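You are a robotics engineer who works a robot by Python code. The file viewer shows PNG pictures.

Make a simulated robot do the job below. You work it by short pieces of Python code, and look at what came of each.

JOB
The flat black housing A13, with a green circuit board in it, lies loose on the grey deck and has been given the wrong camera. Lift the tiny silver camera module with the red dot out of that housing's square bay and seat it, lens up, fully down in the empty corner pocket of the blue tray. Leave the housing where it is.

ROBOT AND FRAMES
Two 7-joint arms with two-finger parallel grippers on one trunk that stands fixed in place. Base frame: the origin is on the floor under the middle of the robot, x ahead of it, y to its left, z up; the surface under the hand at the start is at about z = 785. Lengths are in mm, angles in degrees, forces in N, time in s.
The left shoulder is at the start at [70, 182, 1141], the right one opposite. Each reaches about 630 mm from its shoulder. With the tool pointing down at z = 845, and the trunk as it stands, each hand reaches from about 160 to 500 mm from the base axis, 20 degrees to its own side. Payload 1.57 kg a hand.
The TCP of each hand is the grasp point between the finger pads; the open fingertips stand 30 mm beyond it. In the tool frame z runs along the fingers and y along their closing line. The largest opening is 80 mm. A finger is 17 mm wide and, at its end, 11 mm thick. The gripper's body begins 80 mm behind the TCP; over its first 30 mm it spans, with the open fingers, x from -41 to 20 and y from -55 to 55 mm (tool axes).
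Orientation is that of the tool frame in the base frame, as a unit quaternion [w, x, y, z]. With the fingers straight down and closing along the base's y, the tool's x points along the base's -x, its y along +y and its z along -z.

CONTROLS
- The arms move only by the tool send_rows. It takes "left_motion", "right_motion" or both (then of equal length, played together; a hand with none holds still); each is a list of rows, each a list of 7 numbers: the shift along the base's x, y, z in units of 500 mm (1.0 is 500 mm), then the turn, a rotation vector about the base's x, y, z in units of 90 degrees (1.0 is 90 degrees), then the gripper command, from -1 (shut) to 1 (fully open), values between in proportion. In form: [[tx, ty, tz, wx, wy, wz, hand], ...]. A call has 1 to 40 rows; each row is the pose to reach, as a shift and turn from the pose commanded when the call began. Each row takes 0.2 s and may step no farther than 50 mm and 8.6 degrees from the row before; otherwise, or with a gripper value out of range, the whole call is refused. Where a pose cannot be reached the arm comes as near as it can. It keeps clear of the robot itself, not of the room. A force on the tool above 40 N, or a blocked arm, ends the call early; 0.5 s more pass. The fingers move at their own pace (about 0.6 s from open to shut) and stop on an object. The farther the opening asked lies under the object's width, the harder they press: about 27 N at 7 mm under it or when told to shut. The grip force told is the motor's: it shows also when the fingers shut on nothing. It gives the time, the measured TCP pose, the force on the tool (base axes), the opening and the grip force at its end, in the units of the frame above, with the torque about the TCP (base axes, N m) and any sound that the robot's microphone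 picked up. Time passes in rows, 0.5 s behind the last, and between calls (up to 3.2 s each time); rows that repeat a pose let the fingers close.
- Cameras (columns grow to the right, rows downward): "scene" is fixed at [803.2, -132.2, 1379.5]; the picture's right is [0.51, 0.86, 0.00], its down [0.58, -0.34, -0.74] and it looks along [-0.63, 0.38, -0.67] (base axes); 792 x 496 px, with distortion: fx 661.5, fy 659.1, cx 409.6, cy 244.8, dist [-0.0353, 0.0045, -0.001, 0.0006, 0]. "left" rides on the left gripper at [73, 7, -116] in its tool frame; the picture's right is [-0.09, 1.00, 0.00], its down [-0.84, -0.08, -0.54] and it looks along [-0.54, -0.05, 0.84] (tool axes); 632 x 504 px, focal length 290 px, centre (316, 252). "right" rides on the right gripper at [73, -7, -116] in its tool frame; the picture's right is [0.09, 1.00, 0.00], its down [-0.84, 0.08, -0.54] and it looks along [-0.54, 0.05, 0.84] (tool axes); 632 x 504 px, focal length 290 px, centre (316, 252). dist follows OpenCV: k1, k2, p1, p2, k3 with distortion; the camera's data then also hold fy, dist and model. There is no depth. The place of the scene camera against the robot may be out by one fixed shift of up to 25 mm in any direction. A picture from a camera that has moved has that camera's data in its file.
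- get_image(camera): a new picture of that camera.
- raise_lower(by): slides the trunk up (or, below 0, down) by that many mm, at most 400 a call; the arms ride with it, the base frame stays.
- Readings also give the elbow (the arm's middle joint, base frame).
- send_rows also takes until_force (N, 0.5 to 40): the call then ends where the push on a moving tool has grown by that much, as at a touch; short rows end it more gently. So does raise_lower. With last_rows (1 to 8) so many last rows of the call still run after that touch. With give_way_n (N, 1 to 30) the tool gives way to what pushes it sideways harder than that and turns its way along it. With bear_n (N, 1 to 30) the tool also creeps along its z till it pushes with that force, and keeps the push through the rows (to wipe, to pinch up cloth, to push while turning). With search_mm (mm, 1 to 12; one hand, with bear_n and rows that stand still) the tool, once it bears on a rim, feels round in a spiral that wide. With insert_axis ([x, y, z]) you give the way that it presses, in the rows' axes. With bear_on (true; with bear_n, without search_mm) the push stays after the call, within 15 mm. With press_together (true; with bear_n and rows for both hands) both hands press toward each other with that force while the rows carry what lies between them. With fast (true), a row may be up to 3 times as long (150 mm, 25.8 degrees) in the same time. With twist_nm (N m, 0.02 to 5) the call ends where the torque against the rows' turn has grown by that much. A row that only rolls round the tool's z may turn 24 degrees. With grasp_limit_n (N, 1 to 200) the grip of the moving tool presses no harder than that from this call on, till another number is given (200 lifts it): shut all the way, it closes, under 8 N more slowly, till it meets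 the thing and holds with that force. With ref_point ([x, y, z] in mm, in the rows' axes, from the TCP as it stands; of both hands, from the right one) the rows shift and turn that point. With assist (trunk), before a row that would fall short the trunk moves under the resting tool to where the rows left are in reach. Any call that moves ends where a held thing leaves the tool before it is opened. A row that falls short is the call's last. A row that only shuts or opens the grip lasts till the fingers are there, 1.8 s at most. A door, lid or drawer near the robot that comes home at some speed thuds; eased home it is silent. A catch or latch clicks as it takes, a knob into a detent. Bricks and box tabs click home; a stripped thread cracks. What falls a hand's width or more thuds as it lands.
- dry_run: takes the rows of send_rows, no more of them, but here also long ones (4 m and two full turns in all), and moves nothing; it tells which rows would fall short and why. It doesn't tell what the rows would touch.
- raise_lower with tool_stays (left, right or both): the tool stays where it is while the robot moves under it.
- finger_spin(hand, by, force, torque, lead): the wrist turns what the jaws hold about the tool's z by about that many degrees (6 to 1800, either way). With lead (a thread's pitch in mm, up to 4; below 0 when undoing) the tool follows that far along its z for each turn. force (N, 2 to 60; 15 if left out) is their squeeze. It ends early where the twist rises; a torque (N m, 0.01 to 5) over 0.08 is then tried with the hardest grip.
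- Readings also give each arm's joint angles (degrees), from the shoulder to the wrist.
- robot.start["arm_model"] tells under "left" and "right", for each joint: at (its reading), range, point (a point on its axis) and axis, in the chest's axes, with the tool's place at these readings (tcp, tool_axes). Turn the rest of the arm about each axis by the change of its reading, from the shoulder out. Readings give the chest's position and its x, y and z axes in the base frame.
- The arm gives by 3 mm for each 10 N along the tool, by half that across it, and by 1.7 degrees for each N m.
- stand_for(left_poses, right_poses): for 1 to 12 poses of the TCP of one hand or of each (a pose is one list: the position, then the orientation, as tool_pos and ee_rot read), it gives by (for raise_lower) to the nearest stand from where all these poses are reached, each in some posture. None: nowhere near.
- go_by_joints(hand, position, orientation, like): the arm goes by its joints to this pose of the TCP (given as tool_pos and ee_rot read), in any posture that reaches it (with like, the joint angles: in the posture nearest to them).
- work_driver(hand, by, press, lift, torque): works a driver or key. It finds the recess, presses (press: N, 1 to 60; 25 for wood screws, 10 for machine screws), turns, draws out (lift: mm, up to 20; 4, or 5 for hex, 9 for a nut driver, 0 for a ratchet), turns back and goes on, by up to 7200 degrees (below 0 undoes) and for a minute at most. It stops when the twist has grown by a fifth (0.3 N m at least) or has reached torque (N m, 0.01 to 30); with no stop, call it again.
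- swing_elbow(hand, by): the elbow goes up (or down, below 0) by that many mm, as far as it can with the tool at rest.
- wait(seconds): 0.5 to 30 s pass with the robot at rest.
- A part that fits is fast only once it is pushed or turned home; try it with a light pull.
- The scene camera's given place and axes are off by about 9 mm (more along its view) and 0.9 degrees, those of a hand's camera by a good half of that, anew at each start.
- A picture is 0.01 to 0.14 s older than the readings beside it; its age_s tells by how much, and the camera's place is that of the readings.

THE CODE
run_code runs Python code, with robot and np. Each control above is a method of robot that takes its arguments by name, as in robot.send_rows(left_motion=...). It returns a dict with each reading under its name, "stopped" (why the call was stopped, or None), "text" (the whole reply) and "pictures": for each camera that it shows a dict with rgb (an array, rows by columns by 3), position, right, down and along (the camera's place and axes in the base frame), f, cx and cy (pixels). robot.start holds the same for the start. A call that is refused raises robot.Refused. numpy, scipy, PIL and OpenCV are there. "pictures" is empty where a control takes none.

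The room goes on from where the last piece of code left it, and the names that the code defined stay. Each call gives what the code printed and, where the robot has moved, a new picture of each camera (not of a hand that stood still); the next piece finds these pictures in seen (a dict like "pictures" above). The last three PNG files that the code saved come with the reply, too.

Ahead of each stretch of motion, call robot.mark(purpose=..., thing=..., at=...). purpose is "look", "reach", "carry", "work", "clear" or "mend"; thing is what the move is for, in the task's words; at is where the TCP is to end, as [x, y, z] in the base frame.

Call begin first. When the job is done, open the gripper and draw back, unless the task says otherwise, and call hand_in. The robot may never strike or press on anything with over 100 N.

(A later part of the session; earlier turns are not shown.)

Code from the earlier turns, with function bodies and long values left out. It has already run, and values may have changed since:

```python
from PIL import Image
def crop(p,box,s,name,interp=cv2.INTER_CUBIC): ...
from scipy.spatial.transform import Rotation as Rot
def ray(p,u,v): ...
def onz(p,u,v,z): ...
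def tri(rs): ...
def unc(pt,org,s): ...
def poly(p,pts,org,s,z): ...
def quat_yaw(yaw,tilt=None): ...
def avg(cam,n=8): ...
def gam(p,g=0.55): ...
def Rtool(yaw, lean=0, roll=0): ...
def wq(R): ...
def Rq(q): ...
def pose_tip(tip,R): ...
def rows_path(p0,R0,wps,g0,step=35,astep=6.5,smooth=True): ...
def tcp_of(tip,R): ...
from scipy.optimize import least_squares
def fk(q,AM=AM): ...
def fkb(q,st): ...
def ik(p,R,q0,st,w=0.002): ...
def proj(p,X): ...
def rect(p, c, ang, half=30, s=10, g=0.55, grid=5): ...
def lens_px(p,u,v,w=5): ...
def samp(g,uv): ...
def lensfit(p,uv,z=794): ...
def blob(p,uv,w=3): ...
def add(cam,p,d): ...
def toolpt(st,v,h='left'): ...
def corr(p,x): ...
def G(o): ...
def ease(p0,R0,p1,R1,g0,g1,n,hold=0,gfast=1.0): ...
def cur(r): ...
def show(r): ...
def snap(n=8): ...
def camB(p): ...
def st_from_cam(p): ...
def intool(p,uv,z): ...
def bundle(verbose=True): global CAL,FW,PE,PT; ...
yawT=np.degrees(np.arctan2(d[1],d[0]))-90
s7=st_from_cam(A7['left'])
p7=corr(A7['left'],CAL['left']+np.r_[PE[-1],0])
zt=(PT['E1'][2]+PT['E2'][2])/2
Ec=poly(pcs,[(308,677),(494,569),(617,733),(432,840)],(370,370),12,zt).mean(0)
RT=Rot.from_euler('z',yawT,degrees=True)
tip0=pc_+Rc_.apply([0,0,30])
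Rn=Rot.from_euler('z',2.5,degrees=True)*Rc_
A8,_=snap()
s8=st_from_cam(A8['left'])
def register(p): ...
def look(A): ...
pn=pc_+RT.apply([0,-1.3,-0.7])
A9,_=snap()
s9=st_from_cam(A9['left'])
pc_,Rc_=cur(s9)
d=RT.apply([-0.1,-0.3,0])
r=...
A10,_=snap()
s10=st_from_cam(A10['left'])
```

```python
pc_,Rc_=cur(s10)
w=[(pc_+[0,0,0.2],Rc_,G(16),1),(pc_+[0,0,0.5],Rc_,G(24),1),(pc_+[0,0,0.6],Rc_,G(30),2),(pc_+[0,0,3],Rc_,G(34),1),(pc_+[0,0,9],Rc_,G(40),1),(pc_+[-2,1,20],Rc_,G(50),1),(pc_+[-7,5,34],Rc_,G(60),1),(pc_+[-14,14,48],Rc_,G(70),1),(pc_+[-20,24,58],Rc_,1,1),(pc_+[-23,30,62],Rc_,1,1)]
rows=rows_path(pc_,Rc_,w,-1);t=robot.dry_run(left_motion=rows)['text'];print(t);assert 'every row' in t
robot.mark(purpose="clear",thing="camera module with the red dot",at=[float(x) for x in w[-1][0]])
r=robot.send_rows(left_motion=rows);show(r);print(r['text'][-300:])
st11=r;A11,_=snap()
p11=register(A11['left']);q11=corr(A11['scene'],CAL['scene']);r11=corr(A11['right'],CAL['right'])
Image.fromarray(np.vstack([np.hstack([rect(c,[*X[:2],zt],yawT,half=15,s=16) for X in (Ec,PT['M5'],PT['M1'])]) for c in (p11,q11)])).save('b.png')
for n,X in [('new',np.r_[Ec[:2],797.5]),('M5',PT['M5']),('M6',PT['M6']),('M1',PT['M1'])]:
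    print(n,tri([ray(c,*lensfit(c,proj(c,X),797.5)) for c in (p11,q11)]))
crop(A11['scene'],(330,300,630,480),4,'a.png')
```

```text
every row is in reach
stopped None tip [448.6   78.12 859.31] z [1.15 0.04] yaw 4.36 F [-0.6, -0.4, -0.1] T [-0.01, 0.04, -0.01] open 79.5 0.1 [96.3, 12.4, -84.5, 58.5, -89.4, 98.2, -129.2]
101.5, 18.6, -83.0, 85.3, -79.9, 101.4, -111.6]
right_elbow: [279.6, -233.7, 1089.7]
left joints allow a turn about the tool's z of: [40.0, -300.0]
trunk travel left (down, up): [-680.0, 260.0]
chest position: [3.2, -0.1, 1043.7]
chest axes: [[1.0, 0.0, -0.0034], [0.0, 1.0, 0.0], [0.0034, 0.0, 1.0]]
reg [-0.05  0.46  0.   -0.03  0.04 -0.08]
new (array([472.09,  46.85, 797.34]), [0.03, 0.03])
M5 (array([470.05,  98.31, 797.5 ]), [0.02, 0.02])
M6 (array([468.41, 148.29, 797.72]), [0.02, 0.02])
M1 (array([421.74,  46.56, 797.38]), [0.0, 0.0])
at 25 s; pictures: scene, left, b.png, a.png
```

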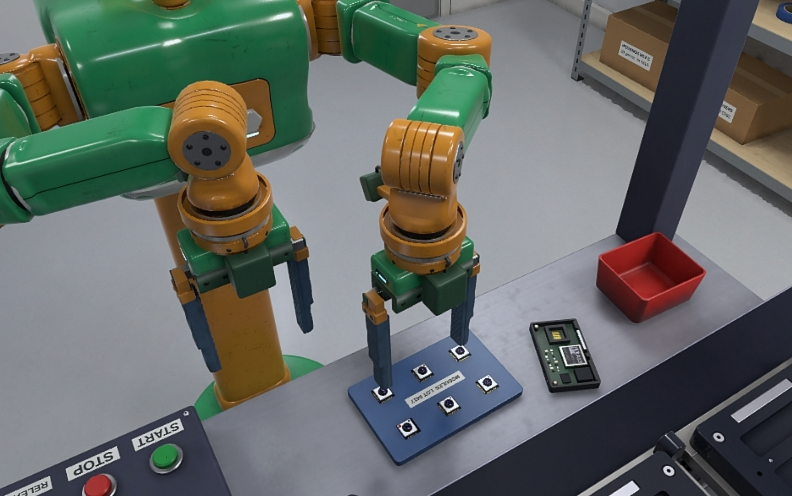

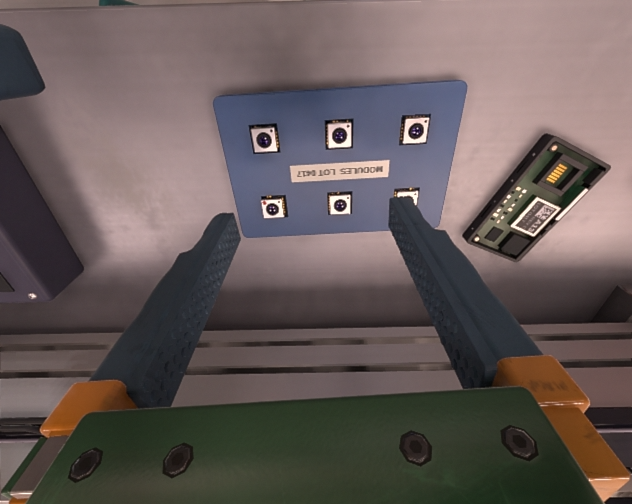

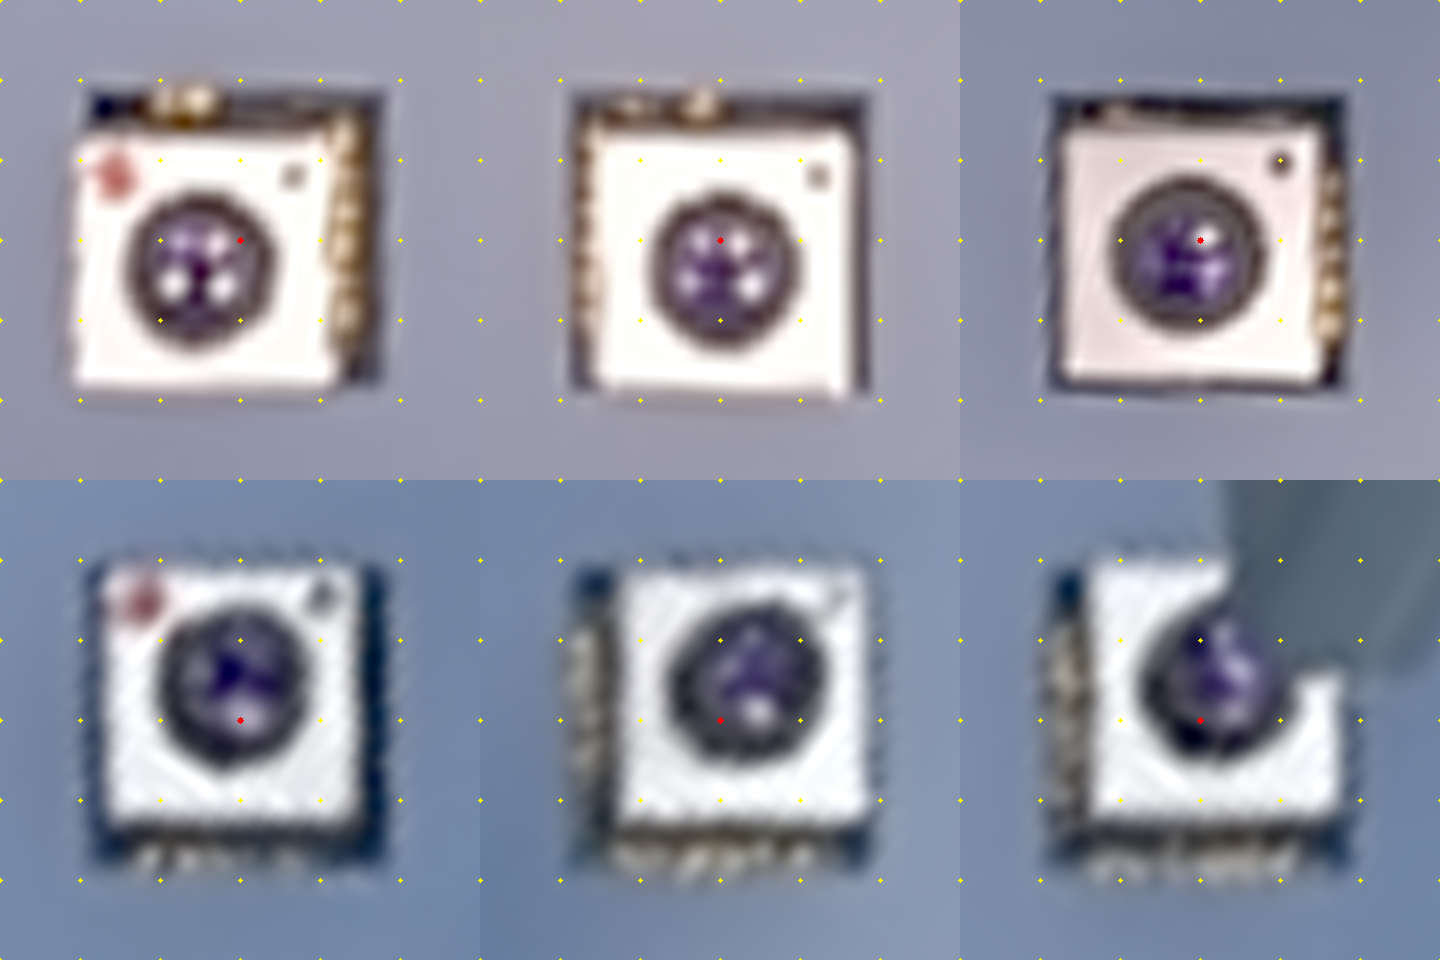

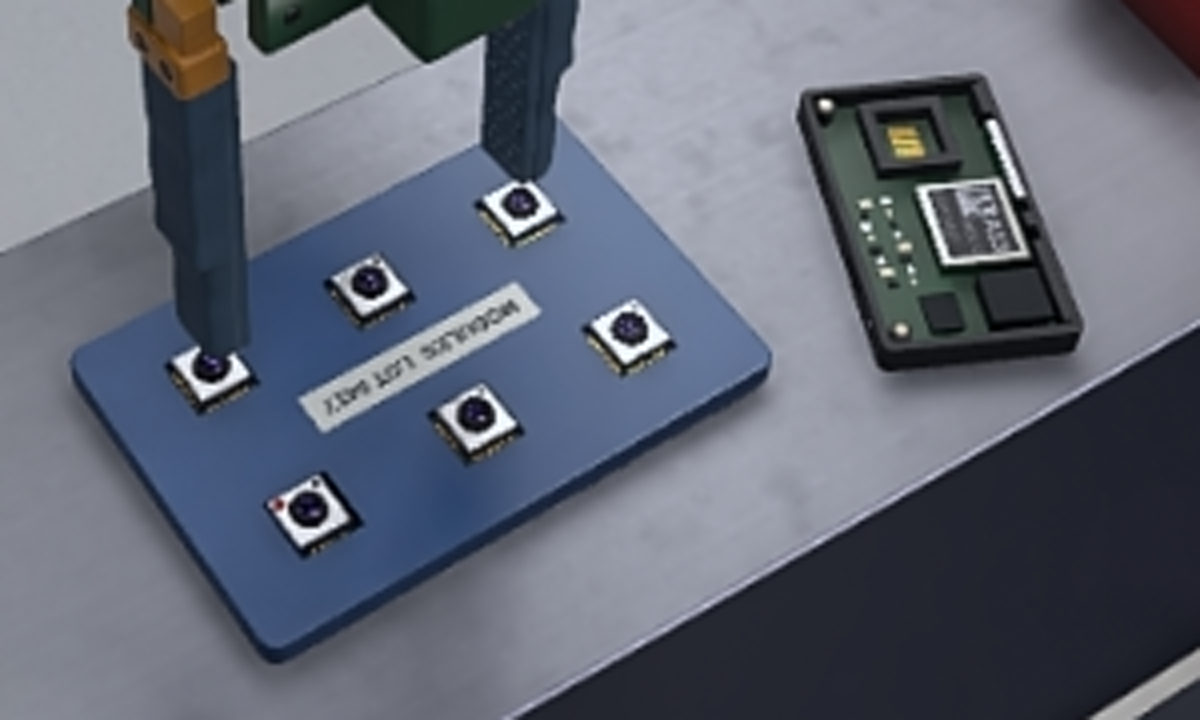

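Request:
hand_in()

```text
Handed in.
```

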